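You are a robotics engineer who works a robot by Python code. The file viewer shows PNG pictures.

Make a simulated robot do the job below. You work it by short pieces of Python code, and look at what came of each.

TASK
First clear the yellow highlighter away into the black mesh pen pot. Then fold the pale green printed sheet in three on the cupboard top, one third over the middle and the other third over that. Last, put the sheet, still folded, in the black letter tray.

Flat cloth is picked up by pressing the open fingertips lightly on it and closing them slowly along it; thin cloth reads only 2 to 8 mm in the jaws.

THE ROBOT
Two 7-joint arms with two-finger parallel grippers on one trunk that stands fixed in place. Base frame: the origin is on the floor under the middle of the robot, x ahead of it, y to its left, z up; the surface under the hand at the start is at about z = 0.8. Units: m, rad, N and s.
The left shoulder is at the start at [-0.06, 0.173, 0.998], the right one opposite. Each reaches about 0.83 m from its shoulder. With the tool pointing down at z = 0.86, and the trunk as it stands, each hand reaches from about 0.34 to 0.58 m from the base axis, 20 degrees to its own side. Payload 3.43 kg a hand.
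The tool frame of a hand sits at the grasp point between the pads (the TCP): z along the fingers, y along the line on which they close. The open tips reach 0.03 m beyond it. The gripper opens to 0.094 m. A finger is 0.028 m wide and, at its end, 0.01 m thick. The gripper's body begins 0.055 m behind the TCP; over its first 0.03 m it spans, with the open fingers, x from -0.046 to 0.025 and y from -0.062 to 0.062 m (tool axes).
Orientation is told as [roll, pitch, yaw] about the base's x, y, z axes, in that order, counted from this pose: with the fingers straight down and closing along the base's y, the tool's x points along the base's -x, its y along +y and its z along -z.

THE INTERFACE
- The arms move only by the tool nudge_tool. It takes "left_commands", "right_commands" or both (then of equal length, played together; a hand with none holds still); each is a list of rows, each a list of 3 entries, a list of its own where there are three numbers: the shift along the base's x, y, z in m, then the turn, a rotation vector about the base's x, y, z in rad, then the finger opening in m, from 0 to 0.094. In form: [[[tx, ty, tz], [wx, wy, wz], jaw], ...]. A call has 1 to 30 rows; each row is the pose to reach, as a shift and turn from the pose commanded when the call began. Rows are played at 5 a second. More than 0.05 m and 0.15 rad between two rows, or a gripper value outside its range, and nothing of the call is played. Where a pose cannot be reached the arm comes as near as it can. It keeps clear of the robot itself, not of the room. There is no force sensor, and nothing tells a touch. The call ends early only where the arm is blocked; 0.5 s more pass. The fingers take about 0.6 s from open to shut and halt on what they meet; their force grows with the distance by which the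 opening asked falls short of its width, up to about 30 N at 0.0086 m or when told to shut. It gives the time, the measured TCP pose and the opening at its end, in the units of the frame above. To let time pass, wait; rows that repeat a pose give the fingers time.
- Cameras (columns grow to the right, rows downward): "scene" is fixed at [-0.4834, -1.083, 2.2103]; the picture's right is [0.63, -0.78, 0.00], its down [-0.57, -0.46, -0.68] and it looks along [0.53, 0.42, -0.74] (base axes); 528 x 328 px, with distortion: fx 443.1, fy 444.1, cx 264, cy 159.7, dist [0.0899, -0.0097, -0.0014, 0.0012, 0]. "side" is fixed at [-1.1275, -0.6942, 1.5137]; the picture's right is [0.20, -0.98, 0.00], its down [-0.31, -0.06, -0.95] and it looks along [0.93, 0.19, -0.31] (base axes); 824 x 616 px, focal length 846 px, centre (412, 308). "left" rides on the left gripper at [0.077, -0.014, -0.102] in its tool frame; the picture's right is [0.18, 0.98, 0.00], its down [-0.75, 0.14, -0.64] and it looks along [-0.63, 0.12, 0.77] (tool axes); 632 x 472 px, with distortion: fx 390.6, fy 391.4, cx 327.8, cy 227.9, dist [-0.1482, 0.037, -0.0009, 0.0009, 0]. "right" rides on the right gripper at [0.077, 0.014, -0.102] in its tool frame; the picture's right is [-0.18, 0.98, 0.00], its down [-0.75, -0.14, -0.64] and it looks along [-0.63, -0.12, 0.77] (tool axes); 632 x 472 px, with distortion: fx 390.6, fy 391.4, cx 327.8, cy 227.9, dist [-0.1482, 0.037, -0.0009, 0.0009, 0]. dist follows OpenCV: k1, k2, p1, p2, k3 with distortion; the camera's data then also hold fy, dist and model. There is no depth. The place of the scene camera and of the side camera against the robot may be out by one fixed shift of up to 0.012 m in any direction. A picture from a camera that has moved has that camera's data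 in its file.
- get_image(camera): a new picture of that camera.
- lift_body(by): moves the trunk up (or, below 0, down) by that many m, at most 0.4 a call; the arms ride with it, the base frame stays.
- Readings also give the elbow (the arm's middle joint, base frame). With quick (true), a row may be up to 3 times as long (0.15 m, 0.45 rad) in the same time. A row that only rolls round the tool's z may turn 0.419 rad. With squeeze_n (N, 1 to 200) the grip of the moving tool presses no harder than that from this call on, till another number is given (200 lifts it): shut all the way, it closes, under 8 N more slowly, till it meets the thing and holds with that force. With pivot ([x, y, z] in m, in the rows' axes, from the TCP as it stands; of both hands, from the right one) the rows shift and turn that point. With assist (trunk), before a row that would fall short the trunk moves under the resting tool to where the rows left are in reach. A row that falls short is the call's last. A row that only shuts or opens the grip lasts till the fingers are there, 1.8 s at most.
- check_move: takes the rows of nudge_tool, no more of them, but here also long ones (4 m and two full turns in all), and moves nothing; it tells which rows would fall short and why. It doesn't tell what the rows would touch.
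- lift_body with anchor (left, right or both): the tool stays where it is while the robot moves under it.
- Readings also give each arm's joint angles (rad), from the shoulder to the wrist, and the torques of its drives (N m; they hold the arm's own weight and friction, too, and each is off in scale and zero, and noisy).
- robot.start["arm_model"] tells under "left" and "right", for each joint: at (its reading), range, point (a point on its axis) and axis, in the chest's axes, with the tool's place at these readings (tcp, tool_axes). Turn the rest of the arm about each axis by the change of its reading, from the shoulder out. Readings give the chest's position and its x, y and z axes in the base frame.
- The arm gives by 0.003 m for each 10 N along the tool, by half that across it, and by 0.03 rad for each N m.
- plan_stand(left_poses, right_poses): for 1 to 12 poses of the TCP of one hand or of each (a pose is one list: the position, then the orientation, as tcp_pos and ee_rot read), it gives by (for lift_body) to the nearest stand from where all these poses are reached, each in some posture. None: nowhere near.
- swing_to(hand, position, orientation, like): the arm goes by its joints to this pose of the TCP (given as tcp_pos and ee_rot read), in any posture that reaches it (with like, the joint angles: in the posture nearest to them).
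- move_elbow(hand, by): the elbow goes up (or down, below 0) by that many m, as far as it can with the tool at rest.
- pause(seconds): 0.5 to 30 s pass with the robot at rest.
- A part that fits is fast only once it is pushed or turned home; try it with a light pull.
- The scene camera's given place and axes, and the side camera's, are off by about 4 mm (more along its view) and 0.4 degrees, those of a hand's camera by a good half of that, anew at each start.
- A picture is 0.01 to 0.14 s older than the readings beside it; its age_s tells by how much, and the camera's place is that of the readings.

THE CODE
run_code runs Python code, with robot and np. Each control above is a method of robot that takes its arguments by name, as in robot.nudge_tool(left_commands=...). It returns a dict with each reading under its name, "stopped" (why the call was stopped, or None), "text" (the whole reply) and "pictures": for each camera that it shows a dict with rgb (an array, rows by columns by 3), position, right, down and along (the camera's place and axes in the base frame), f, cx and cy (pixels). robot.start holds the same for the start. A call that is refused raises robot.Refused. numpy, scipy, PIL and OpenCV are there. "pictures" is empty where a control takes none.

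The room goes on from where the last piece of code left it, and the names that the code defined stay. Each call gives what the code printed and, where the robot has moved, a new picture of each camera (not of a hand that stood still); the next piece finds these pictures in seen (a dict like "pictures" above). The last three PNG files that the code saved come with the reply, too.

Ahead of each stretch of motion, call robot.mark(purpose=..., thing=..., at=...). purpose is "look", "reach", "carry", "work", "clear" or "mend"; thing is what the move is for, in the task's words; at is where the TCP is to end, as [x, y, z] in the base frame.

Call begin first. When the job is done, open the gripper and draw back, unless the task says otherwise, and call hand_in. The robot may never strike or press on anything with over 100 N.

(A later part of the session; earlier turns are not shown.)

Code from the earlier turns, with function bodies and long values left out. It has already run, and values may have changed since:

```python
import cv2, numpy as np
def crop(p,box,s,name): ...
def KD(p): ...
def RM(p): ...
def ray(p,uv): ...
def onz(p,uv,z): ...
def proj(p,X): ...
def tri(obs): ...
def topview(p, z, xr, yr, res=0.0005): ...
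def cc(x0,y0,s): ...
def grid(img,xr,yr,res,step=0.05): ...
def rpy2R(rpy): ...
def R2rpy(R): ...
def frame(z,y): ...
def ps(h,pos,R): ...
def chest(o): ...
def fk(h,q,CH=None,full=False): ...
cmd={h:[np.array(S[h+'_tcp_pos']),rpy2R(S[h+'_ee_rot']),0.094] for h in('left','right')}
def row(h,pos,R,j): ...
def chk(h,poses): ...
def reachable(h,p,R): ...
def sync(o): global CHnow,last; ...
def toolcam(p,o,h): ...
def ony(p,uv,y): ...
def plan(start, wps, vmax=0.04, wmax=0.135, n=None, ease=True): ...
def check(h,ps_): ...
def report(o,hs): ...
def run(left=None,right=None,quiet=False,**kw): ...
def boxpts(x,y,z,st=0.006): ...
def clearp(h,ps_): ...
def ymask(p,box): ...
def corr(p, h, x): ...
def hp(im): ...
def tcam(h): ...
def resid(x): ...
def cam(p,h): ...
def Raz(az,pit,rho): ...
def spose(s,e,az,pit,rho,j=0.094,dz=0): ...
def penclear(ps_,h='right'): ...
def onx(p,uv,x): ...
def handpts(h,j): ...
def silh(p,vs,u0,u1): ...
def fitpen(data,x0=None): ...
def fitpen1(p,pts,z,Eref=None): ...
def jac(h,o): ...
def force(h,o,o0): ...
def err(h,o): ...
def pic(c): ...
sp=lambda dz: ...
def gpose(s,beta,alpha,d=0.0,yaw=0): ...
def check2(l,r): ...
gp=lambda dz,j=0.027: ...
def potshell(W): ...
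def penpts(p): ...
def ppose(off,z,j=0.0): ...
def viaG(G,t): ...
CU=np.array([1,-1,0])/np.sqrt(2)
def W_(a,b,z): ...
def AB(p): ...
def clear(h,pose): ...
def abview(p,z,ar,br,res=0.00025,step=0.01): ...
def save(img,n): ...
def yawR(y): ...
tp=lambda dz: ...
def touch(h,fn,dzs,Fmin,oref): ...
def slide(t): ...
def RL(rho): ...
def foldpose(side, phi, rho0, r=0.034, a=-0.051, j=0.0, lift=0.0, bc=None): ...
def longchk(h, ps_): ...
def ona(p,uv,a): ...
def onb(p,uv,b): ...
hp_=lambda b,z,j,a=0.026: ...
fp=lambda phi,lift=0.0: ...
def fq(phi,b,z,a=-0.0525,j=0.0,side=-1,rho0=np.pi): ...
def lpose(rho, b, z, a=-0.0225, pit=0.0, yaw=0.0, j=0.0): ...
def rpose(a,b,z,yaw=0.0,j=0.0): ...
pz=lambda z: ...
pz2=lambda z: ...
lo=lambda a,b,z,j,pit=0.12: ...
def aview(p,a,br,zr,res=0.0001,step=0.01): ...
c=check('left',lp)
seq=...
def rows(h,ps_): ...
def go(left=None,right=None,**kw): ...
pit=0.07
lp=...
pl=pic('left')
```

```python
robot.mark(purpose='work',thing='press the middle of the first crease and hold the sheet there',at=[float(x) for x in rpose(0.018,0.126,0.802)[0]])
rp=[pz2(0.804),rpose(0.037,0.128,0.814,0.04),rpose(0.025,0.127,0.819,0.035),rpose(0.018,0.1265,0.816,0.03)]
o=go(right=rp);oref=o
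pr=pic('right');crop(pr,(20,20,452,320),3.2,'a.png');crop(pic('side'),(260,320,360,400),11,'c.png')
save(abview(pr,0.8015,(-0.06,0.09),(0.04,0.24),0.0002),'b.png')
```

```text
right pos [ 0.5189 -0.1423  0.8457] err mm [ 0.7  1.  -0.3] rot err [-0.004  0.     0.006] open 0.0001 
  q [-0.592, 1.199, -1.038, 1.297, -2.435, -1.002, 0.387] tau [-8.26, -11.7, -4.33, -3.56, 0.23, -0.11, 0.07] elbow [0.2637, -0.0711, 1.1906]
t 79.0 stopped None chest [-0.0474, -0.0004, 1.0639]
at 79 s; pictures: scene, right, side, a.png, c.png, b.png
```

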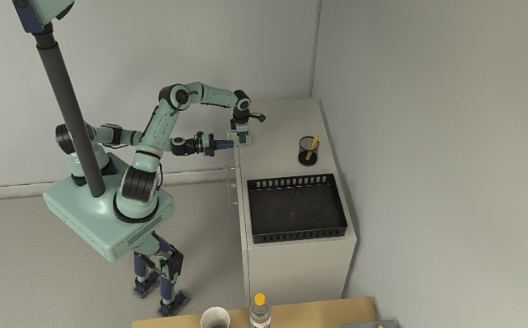

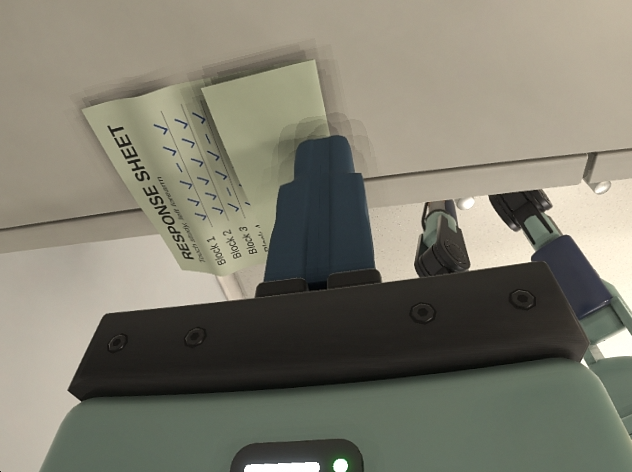

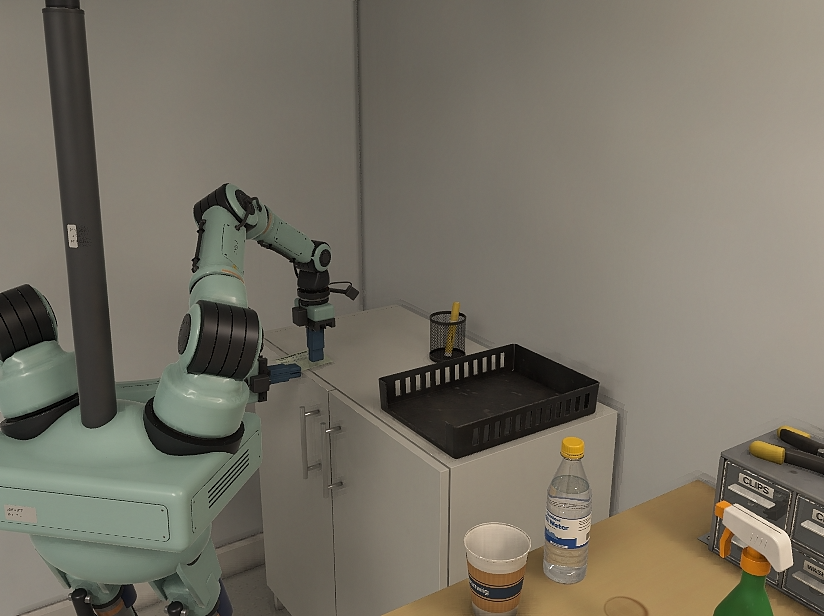

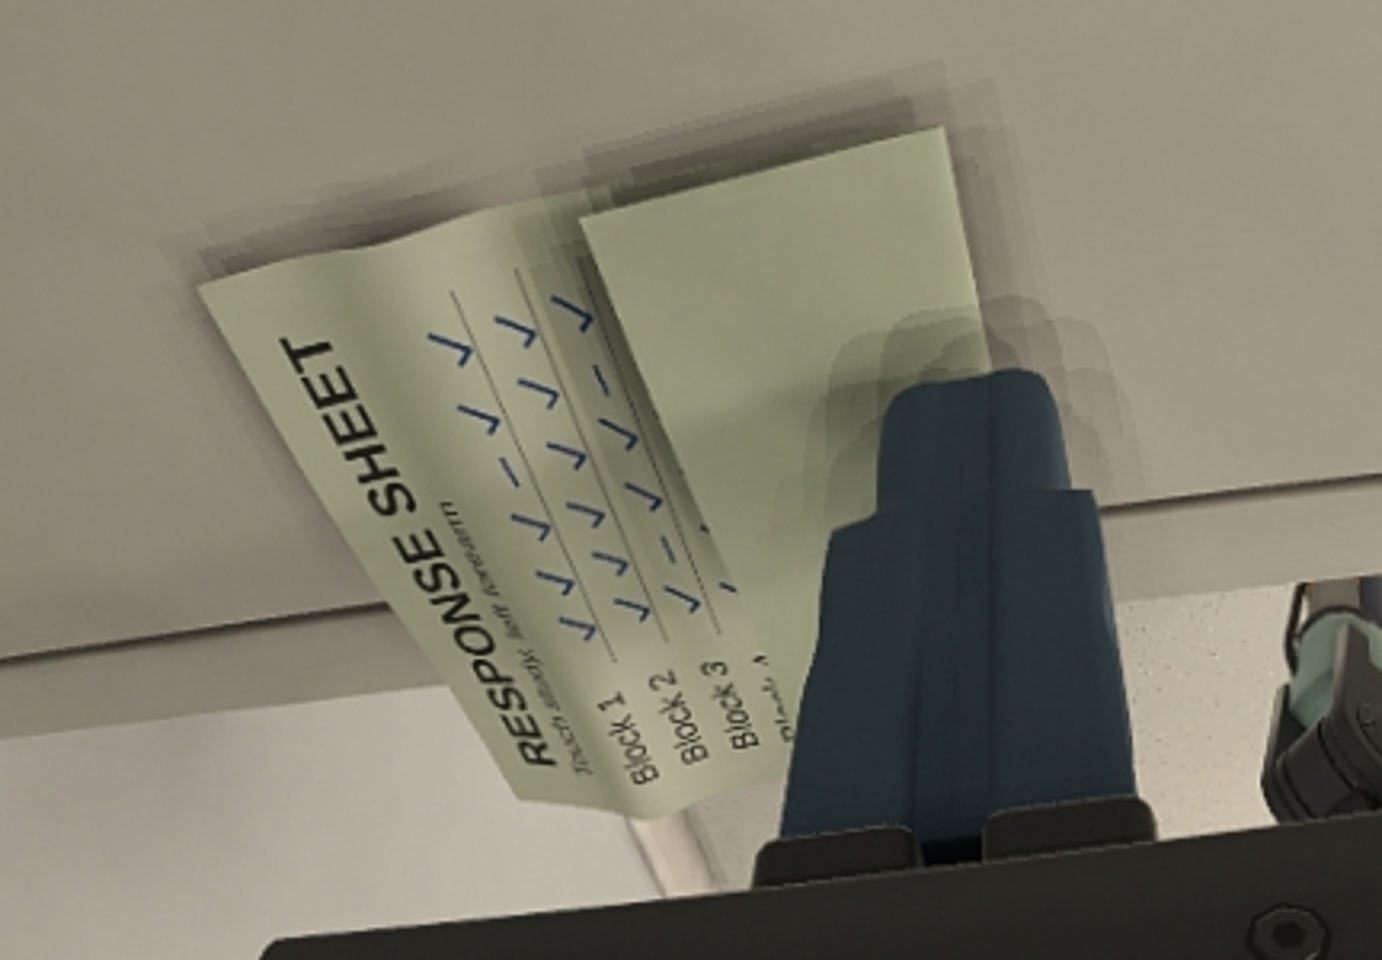

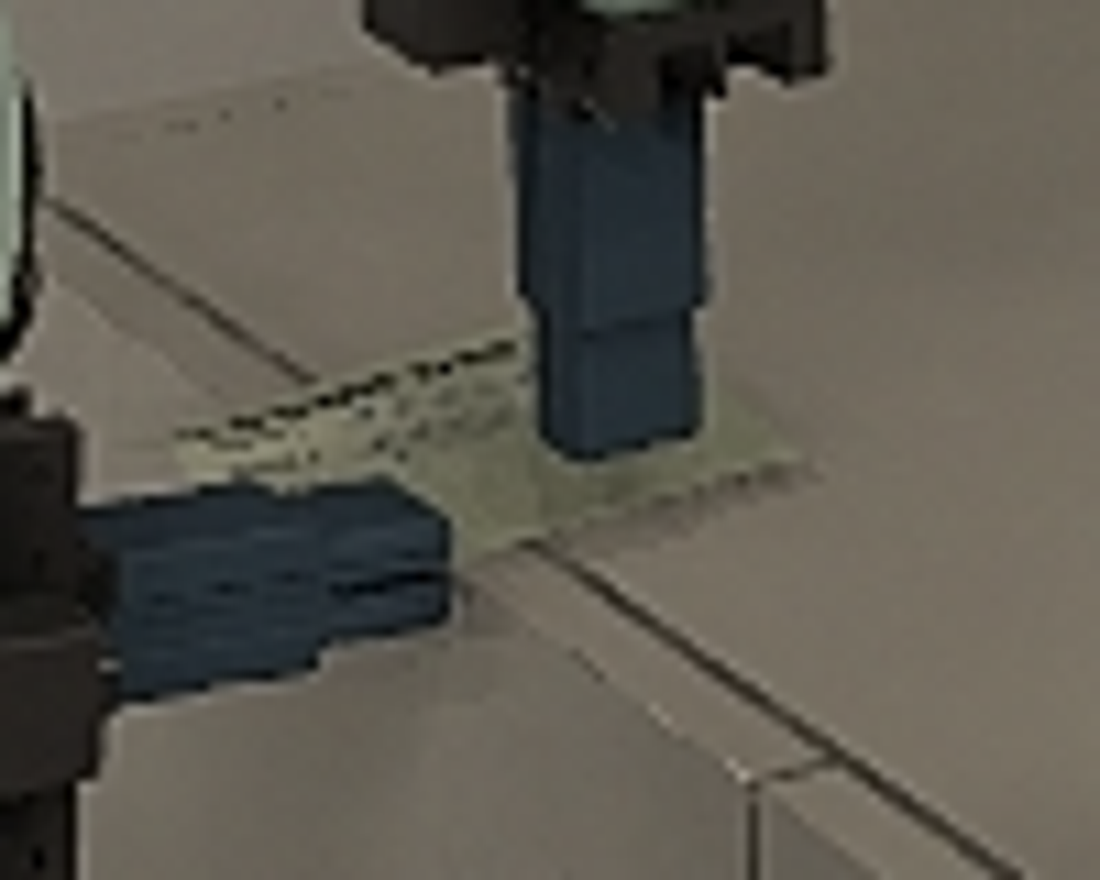

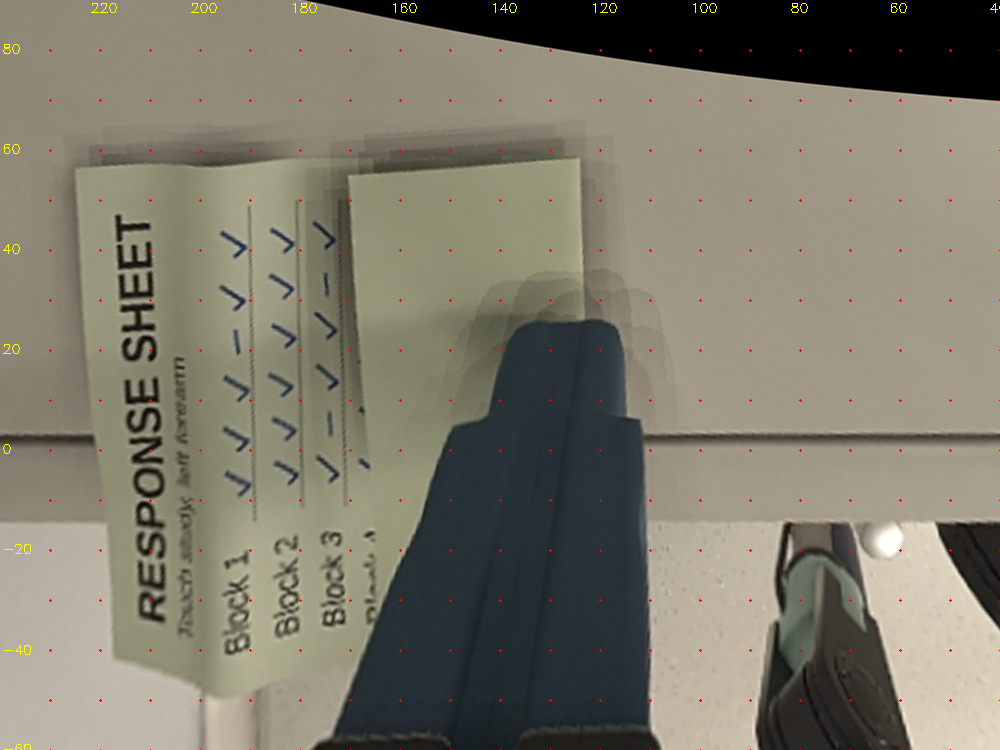

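```python
pz3=lambda z:rpose(0.018,0.1255,z,0.025)
o=go(right=[pz3(0.808),pz3(0.801),pz3(0.797),pz3(0.7955)]);print(force('right',o,oref))
lp=[lo(-0.023,0.131,0.8015,0.016,pit),lo(-0.026,0.131,0.803,0.022,pit),lo(-0.045,0.132,0.8045,0.024,pit),lo(-0.060,0.142,0.805,0.026,pit),lo(-0.064,0.168,0.804,0.03,pit),lo(-0.063,0.194,0.803,0.034,pit),lo(-0.058,0.205,0.802,0.034,pit)]
robot.mark(purpose='reach',thing='left third of the sheet',at=[float(x) for x in lo(-0.023,0.205,0.801,0,pit)[0]])
o=go(left=lp)
pl=pic('left');save(aview(pl,-0.045,(0.11,0.25),(0.77,0.84)),'b.png')
pr=pic('right');save(abview(pr,0.8015,(-0.06,0.09),(0.04,0.24),0.0002),'a.png')
```

```text
right pos [ 0.5169 -0.1437  0.831 ] err mm [-0.6  0.3  5.5] rot err [-0.001 -0.004  0.002] open 0.0001 
  q [-0.576, 1.223, -1.026, 1.299, -2.416, -0.972, 0.382] tau [-5.44, -8.47, -2.52, -1.64, 0.23, 0.25, 0.11] elbow [0.2638, -0.0701, 1.1817]
t 80.1 stopped None chest [-0.0479, -0.0003, 1.064]
[-0.6389  1.1145  9.058 ]
left pos [ 0.4996 -0.0136  0.8029] err mm [ 1.5  0.  -1.2] rot err [ 0.002 -0.002 -0.005] open 0.0338 
  q [1.025, 1.962, 1.204, 1.782, -0.367, -0.169, 2.77] tau [-4.85, -7.92, 6.86, 5.33, -0.31, 0.58, -0.12] elbow [0.1476, 0.3441, 0.8447]
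t 81.9 stopped None chest [-0.049, 0.0, 1.0637]
at 82 s; pictures: scene, right, left, side, b.png, a.png
```

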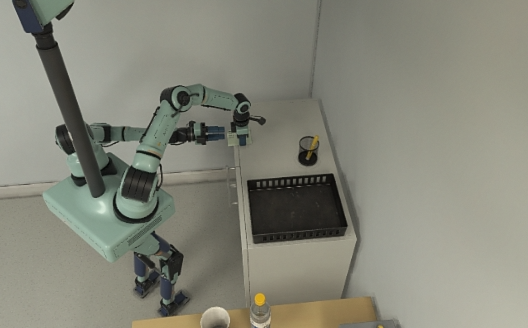

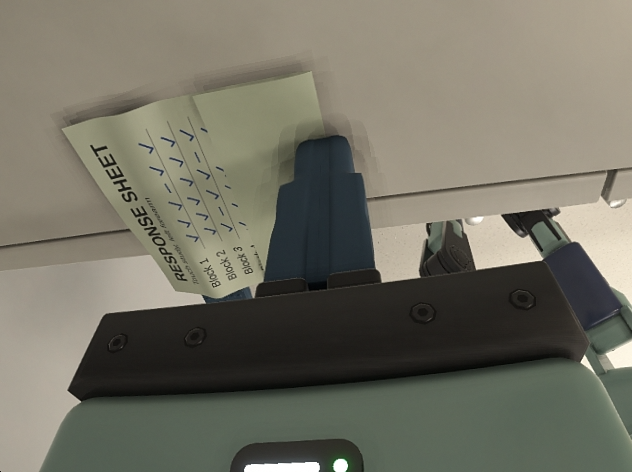

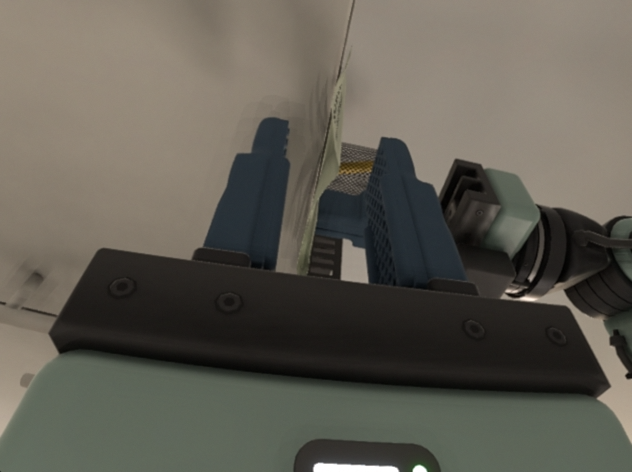

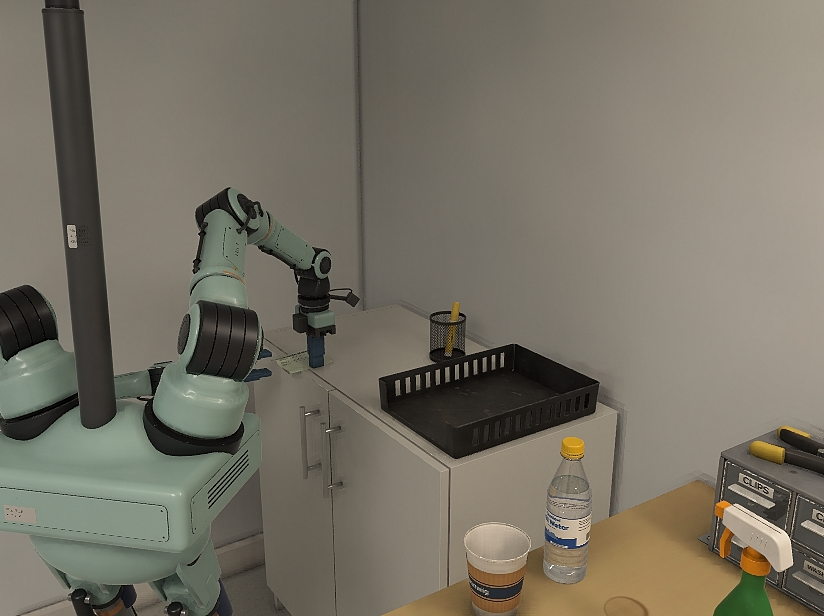

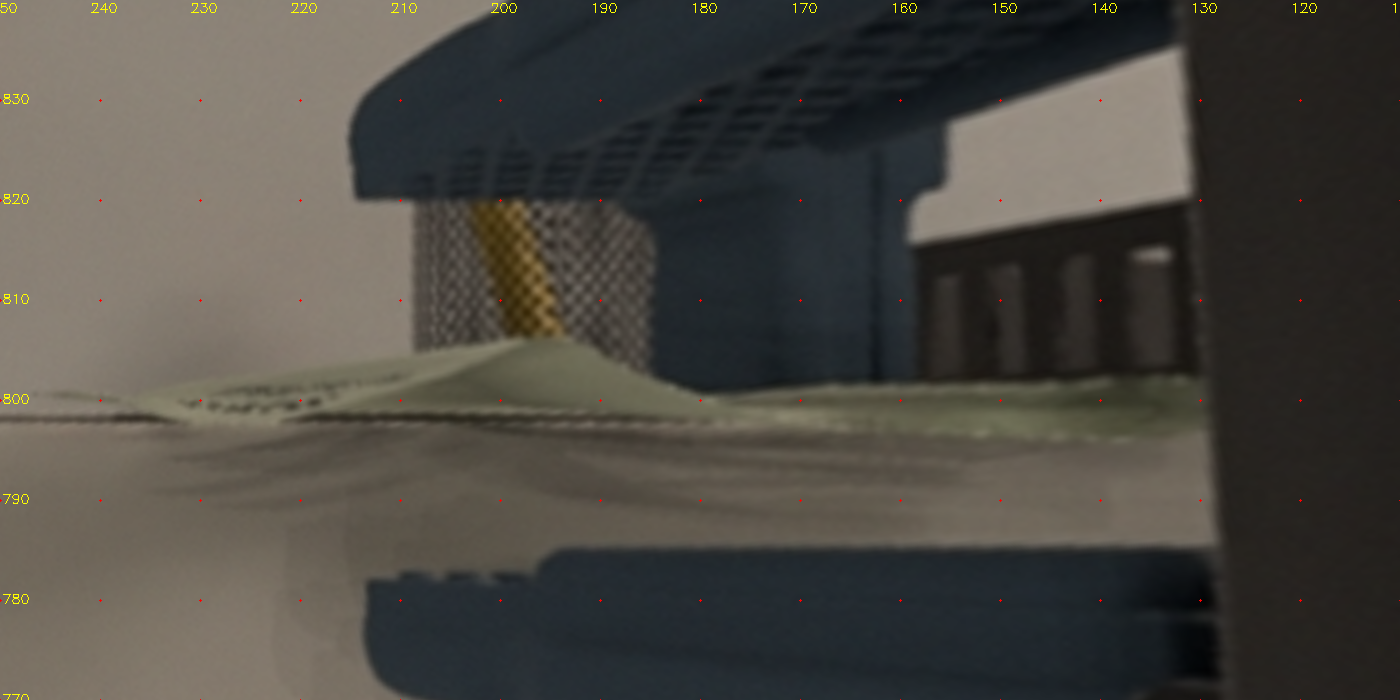

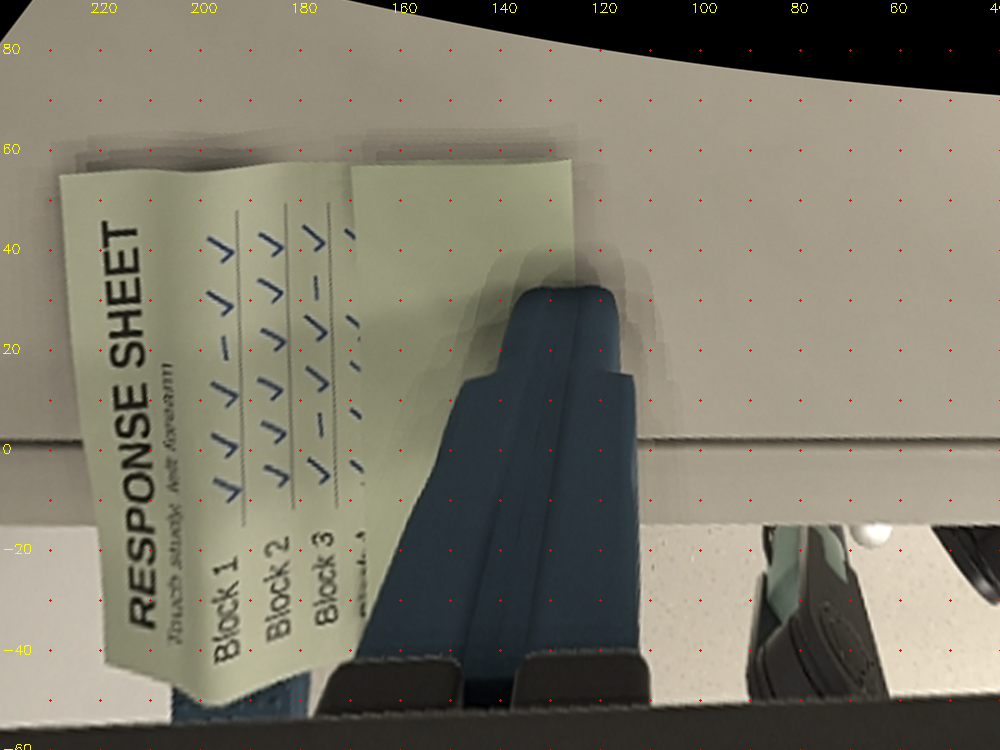

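```python
YW=0.023
l2=lambda phi,b,z,j=0.0,a=-0.0228,pit=0.03:lpose(phi,b,z,a=a,pit=pit,yaw=YW,j=j)
lp=[l2(0,0.2065,0.8025,0.034,-0.045,0.06),l2(0,0.207,0.8025,0.034,-0.030,0.05),l2(0,0.207,0.8022,0.028,pit=0.04),l2(0,0.207,0.8015,0.012,pit=0.04),l2(0,0.207,0.8012,0.0,pit=0.04),l2(0,0.207,0.8012,0.0,pit=0.04)]
o=go(left=lp)
print(AB(np.array(o['left_tcp_pos'])))
pr=pic('right');save(abview(pr,0.8015,(-0.06,0.09),(0.04,0.24),0.0002),'b.png')
if 0.001<o['left_opening']<0.004:
    lp=plan(tuple(cmd['left']),[l2(0.45,0.203,0.8165),l2(0.87,0.193,0.830),l2(1.5,0.175,0.843),l2(2.18,0.157,0.841)],wmax=0.142)
    robot.mark(purpose='work',thing='fold the left third of the sheet over the first',at=[float(x) for x in l2(np.pi,0.139,0.812)[0]])
    o=go(left=lp)
    pr=pic('right');crop(pr,(20,20,452,320),3.2,'a.png');crop(pic('side'),(260,320,360,400),11,'c.png')
```

```text
left pos [ 0.5256 -0.0359  0.8012] err mm [ 1.   0.9 -1.2] rot err [ 0.002  0.001 -0.004] open 0.0019 
  q [0.925, 2.032, 1.283, 1.637, -0.38, -0.101, 2.751] tau [-5.29, -8.84, 6.53, 5.7, -0.18, 0.66, -0.16] elbow [0.1627, 0.3152, 0.8383]
t 88.5 stopped None chest [-0.0492, 0.0, 1.0637]
[-0.0527  0.2077  0.8012]
left pos [ 0.4901 -0.0713  0.8408] err mm [ 0.9  0.9 -1.1] rot err [-0.001 -0.004  0.001] open 0.0017 
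  q [0.614, 1.527, 0.822, 1.834, -0.857, -0.696, 1.588] tau [-6.11, -11.94, 7.82, 1.91, -0.57, -0.51, -0.13] elbow [0.2557, 0.3246, 0.979]
t 92.7 stopped None chest [-0.0496, 0.0006, 1.0623]
at 93 s; pictures: scene, left, side, b.png, a.png, c.png
```

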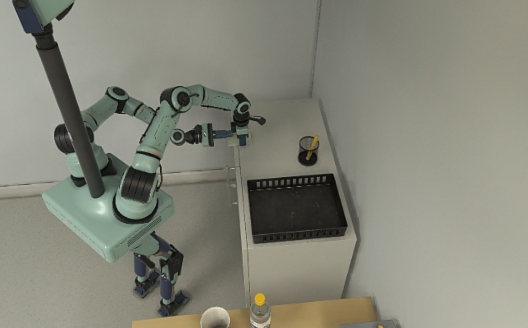

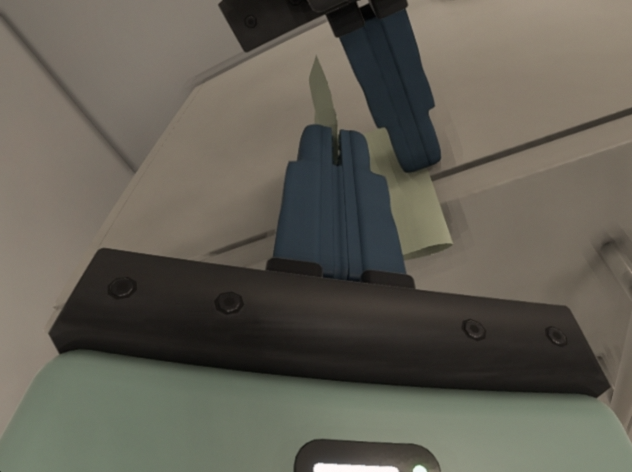

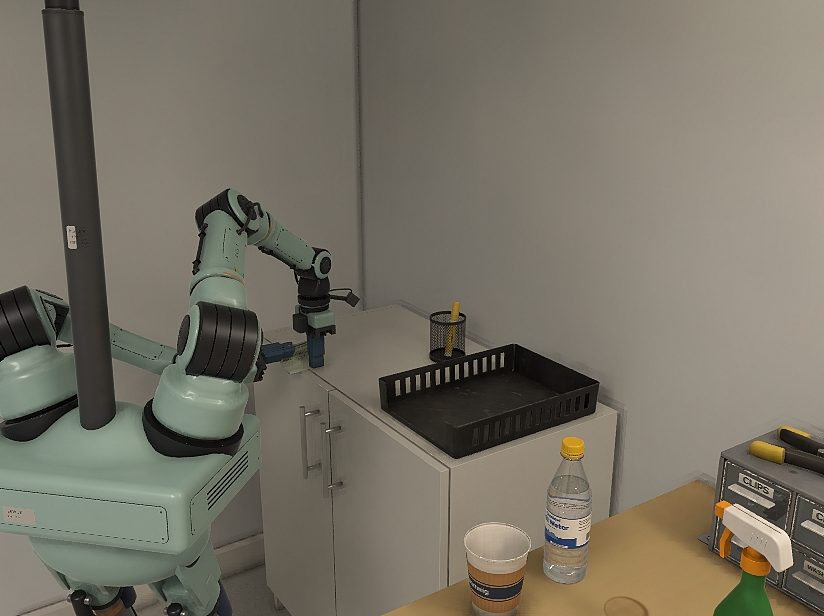

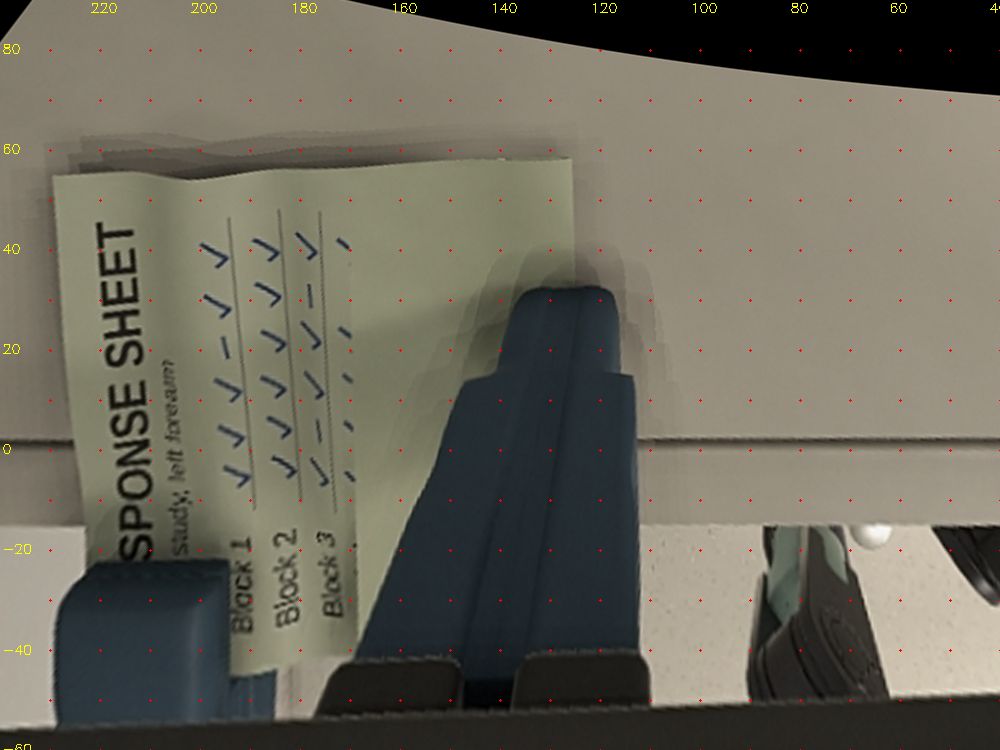

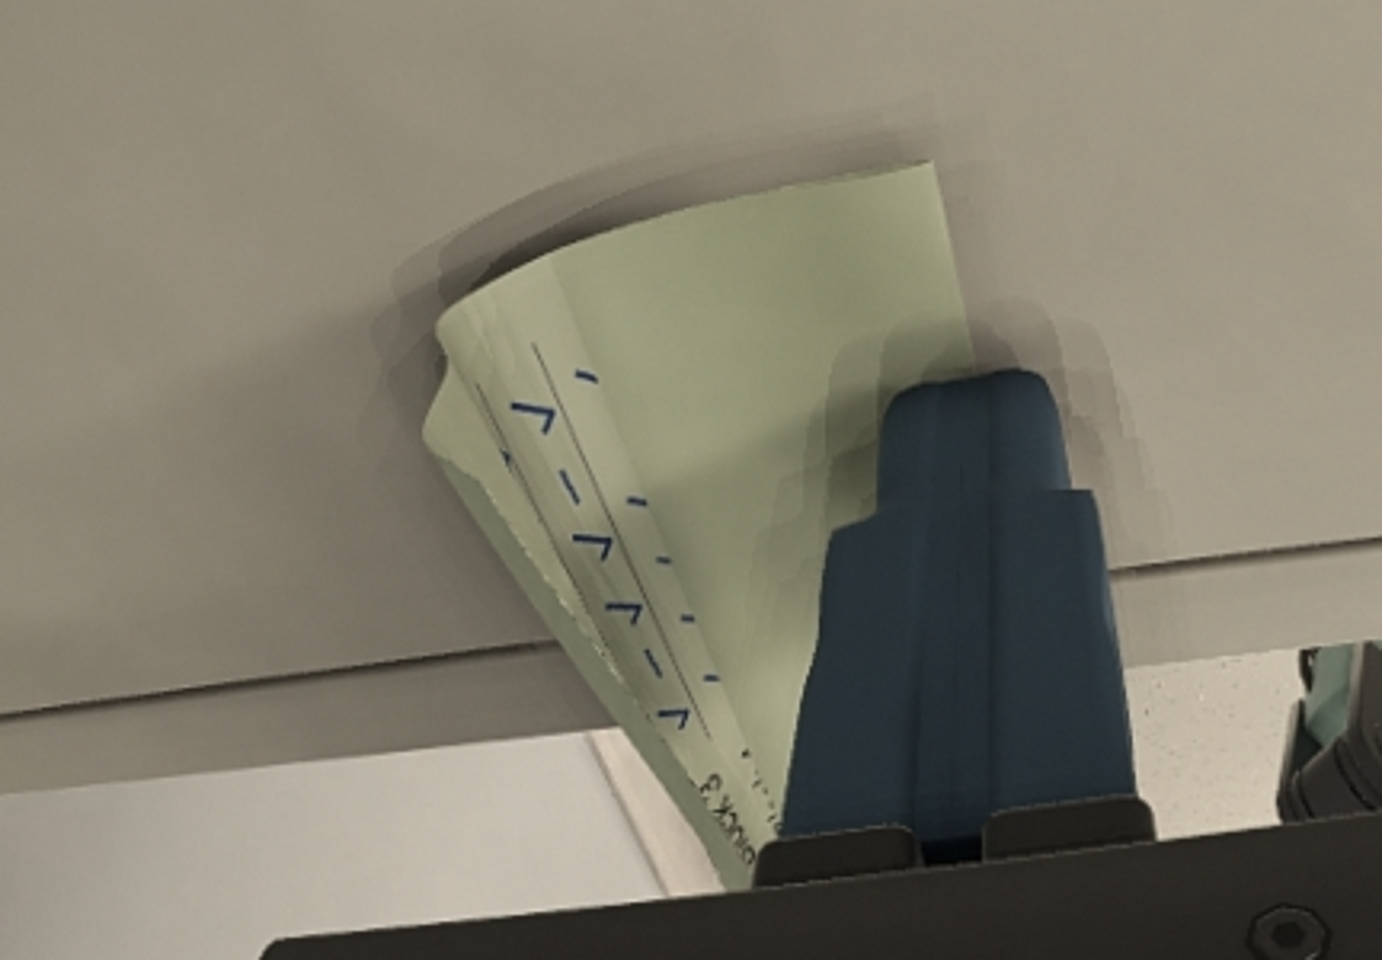

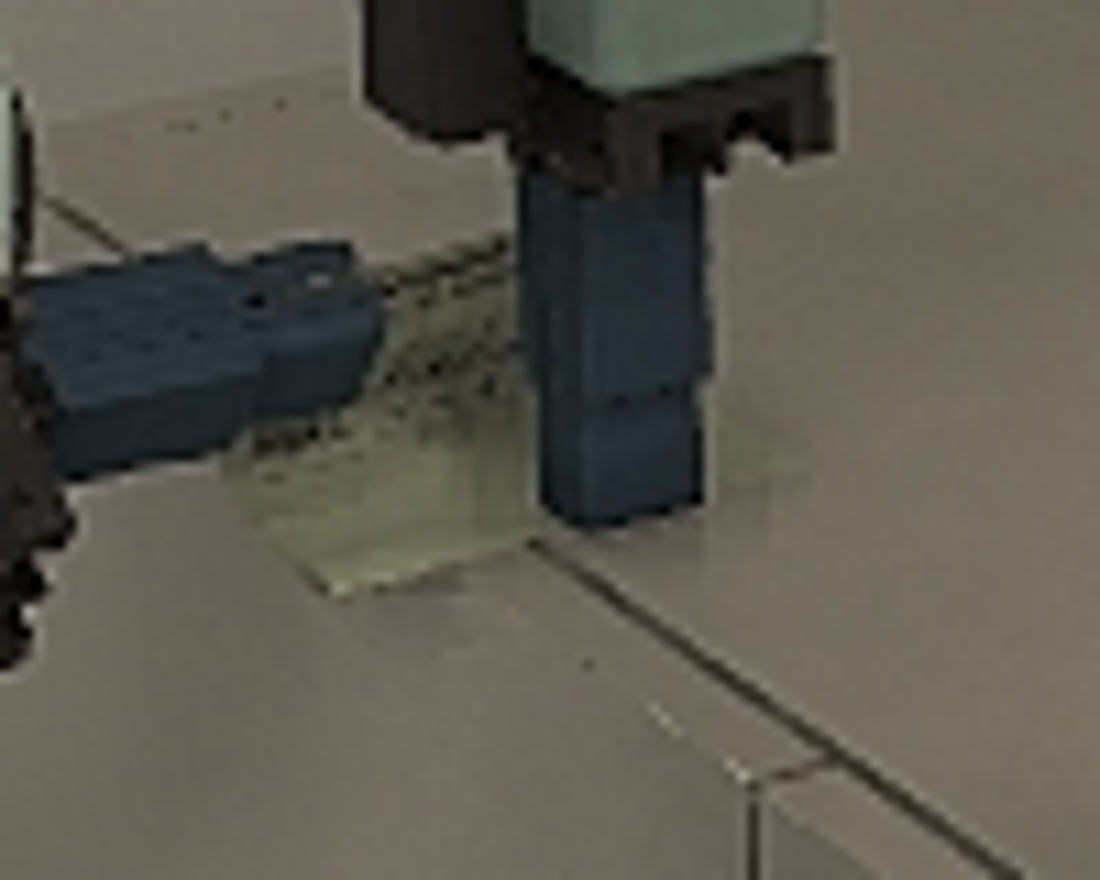

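```python
pz4=lambda z:rpose(0.0655,0.129,z,0.025)
rp=[pz3(0.804),rpose(0.026,0.126,0.812,0.025),rpose(0.048,0.127,0.815,0.025),pz4(0.813),pz4(0.808)]
o=go(right=rp);oref=o
pr=pic('right');save(abview(pr,0.8015,(-0.04,0.11),(0.04,0.24),0.0002),'b.png')
```

```text
right pos [ 0.5547 -0.1768  0.8386] err mm [ 1.2 -1.7  0.6] rot err [-0.002 -0.     0.004] open 0.0001 
  q [-0.431, 1.262, -1.037, 1.033, -2.447, -1.112, 0.421] tau [-8.95, -12.95, -4.05, -3.3, 0.29, -0.04, 0.07] elbow [0.2836, -0.106, 1.1495]
t 94.2 stopped None chest [-0.0495, -0.0005, 1.0637]
at 94 s; pictures: scene, right, side, b.png
```

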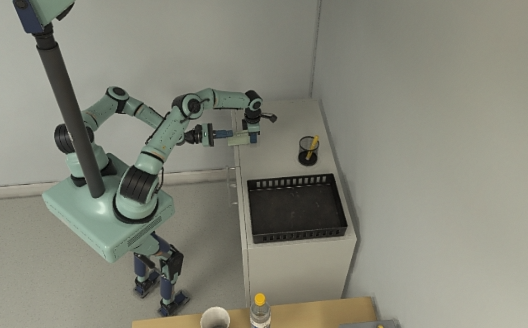

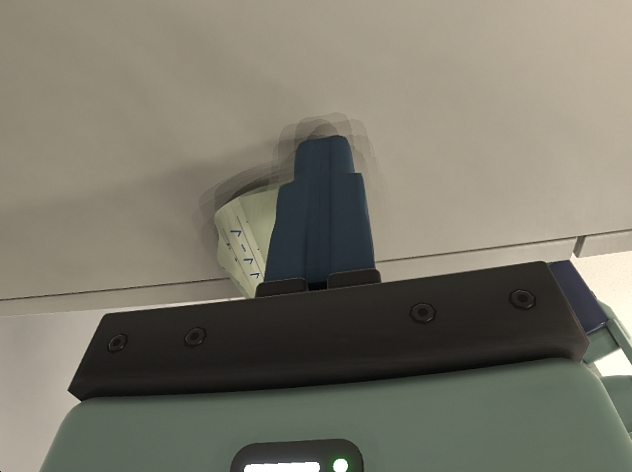

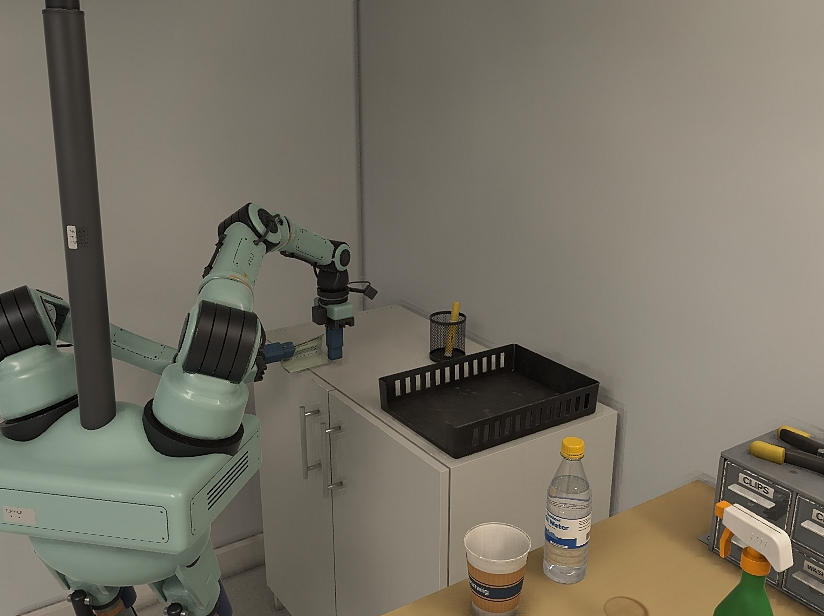

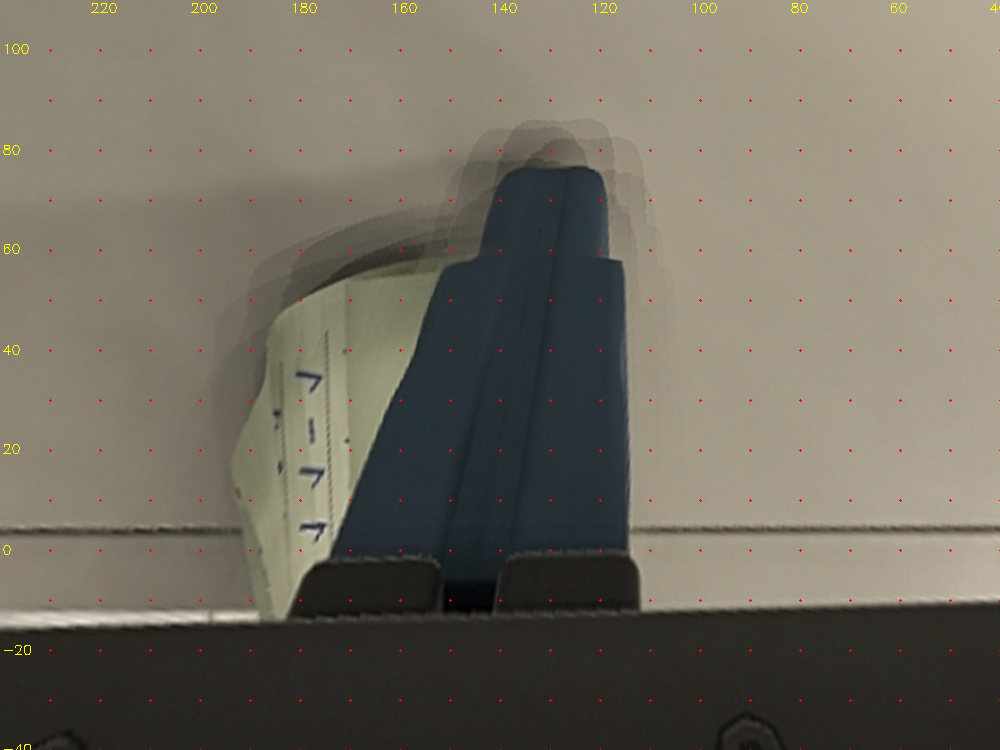

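```python
pl=pic('left');save(abview(pl,0.803,(-0.06,0.09),(0.06,0.22),0.0002),'a.png');crop(pl,(280,30,480,280),4,'b.png');crop(pic('side'),(260,320,360,400),11,'c.png')
```

```text
at 94 s; pictures: a.png, b.png, c.png
```

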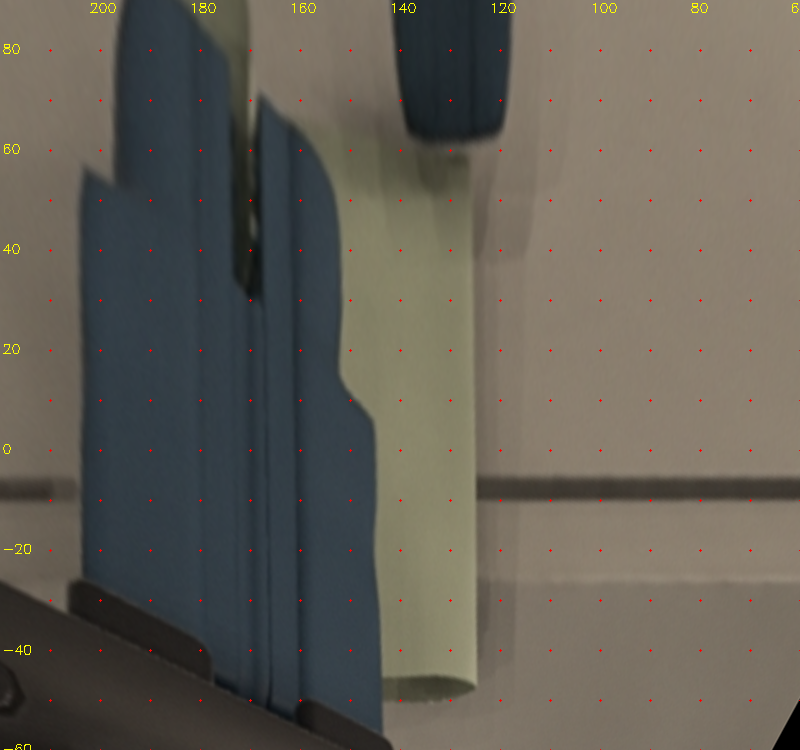

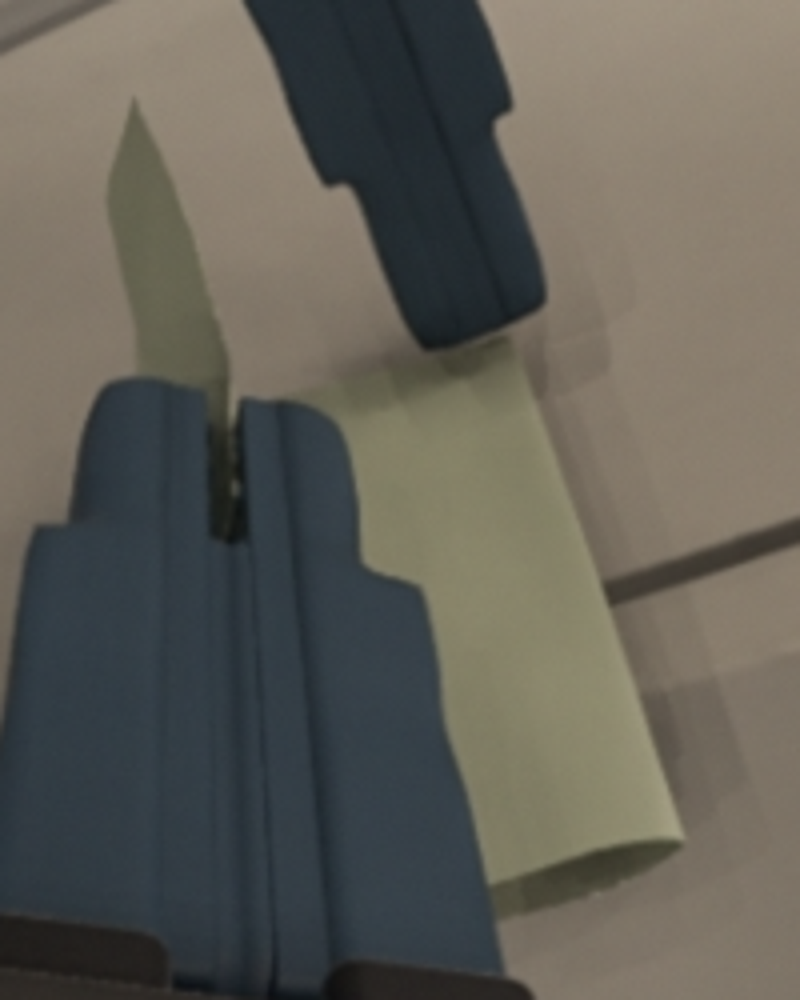

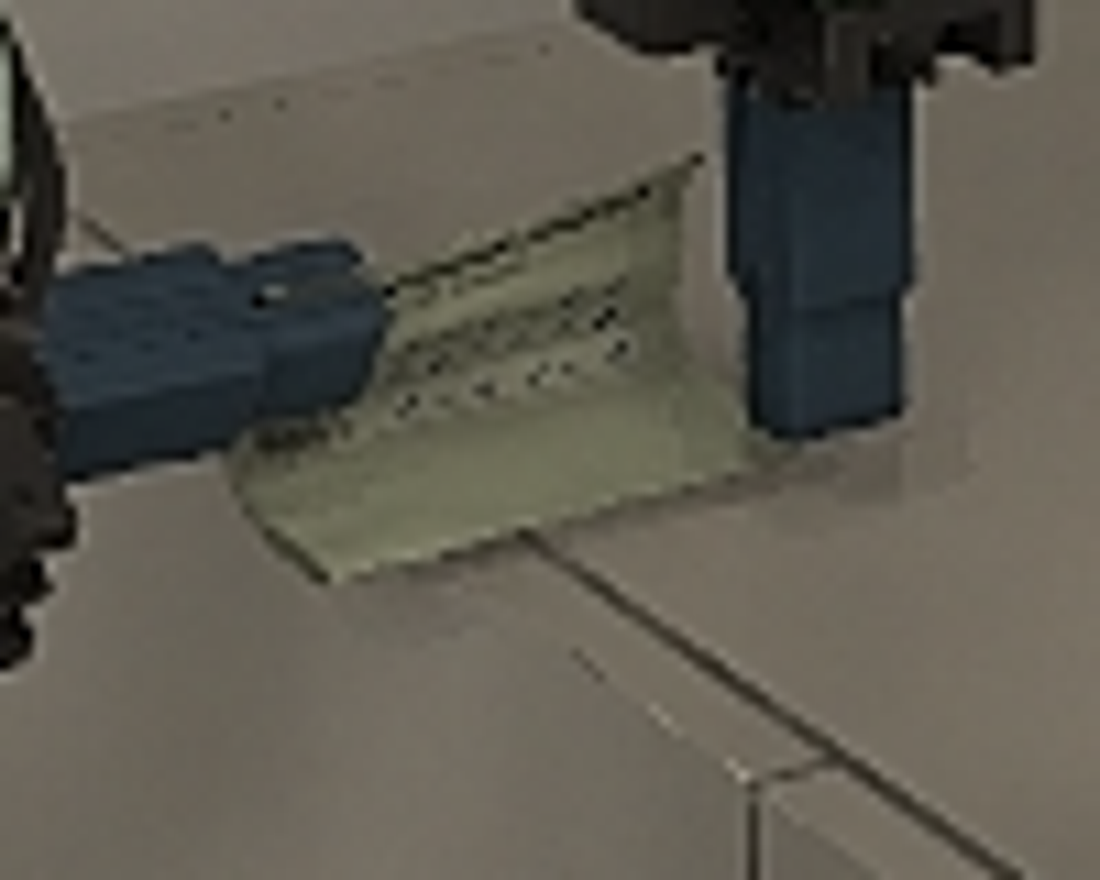

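```python
pz4=lambda z,da=0.0:rpose(0.0635+da,0.1265,z,0.025)
o=go(right=[pz4(0.803),pz4(0.799),pz4(0.798)]);print(force('right',o,oref))
DA=0.044
base=plan(tuple(cmd['left']),[l2(2.68,0.1445,0.834,a=-0.025,pit=0.08),l2(np.pi,0.139,0.821,a=-0.0255,pit=0.13),l2(np.pi,0.139,0.8165,a=-0.0235,pit=0.15)],vmax=0.005,wmax=0.135)
N=len(base);ts=np.clip(np.arange(1,N+1)/(N-3),0,1);ts=ts*ts*(3-2*ts)
lp=[(p[0]+DA*t*CU,p[1],p[2]) for p,t in zip(base,ts)];rp=[pz4(0.798,DA*t) for t in ts]
print(N,clearp('left',lp),clearp('right',rp))
o=go(left=lp,right=rp);print(force('right',o,oref))
pr=pic('right');crop(pr,(120,100,420,320),4.4,'a.png');crop(pic('side'),(270,315,370,395),11,'c.png')
pl=pic('left');crop(pl,(230,20,450,280),4,'b.png')
```

```text
right pos [ 0.5505 -0.1761  0.8313] err mm [ 0.1 -0.6  3.3] rot err [-0.003 -0.002  0.006] open 0.0001 
  q [-0.433, 1.267, -1.031, 1.058, -2.438, -1.086, 0.408] tau [-7.16, -11.35, -3.17, -3.34, 0.29, 0.1, 0.17] elbow [0.2866, -0.1046, 1.1488]
t 94.9 stopped None chest [-0.0497, -0.0004, 1.0638]
[-2.6126  0.8189  4.9346]
11 {'potf': 0.2508, 'trayf': 0.259, 'topf': 0.0059, 'hdlf': 0.0807, 'potb': 0.318, 'trayb': 0.2012, 'topb': 0.0488, 'hdlb': 0.0512} {'potf': 0.1551, 'trayf': 0.2451, 'topf': -0.0021, 'hdlf': 0.0708, 'potb': 0.0739, 'trayb': 0.1985, 'topb': 0.0829, 'hdlb': 0.1157}
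left pos [ 0.5101 -0.1155  0.8194] err mm [ 2.8  0.2 -1.6] rot err [ 0.001 -0.007  0.004] open 0.0019 
  q [0.244, 1.384, 0.531, 1.707, -0.651, -0.827, 0.869] tau [-7.16, -15.15, 6.97, 0.11, -0.59, -0.79, -0.15] elbow [0.2978, 0.244, 1.0454]
right pos [ 0.5813 -0.2071  0.8311] err mm [-0.2 -0.5  3.1] rot err [-0.001 -0.003  0.004] open 0.0001 
  q [-0.267, 1.335, -1.037, 0.754, -2.443, -1.22, 0.454] tau [-7.6, -12.09, -2.83, -3.48, 0.16, -0.21, 0.15] elbow [0.2993, -0.1421, 1.1126]
t 97.5 stopped None chest [-0.0497, -0.0004, 1.0637]
[-1.0664  0.3328  2.6158]
at 98 s; pictures: scene, right, left, side, a.png, c.png, b.png
```

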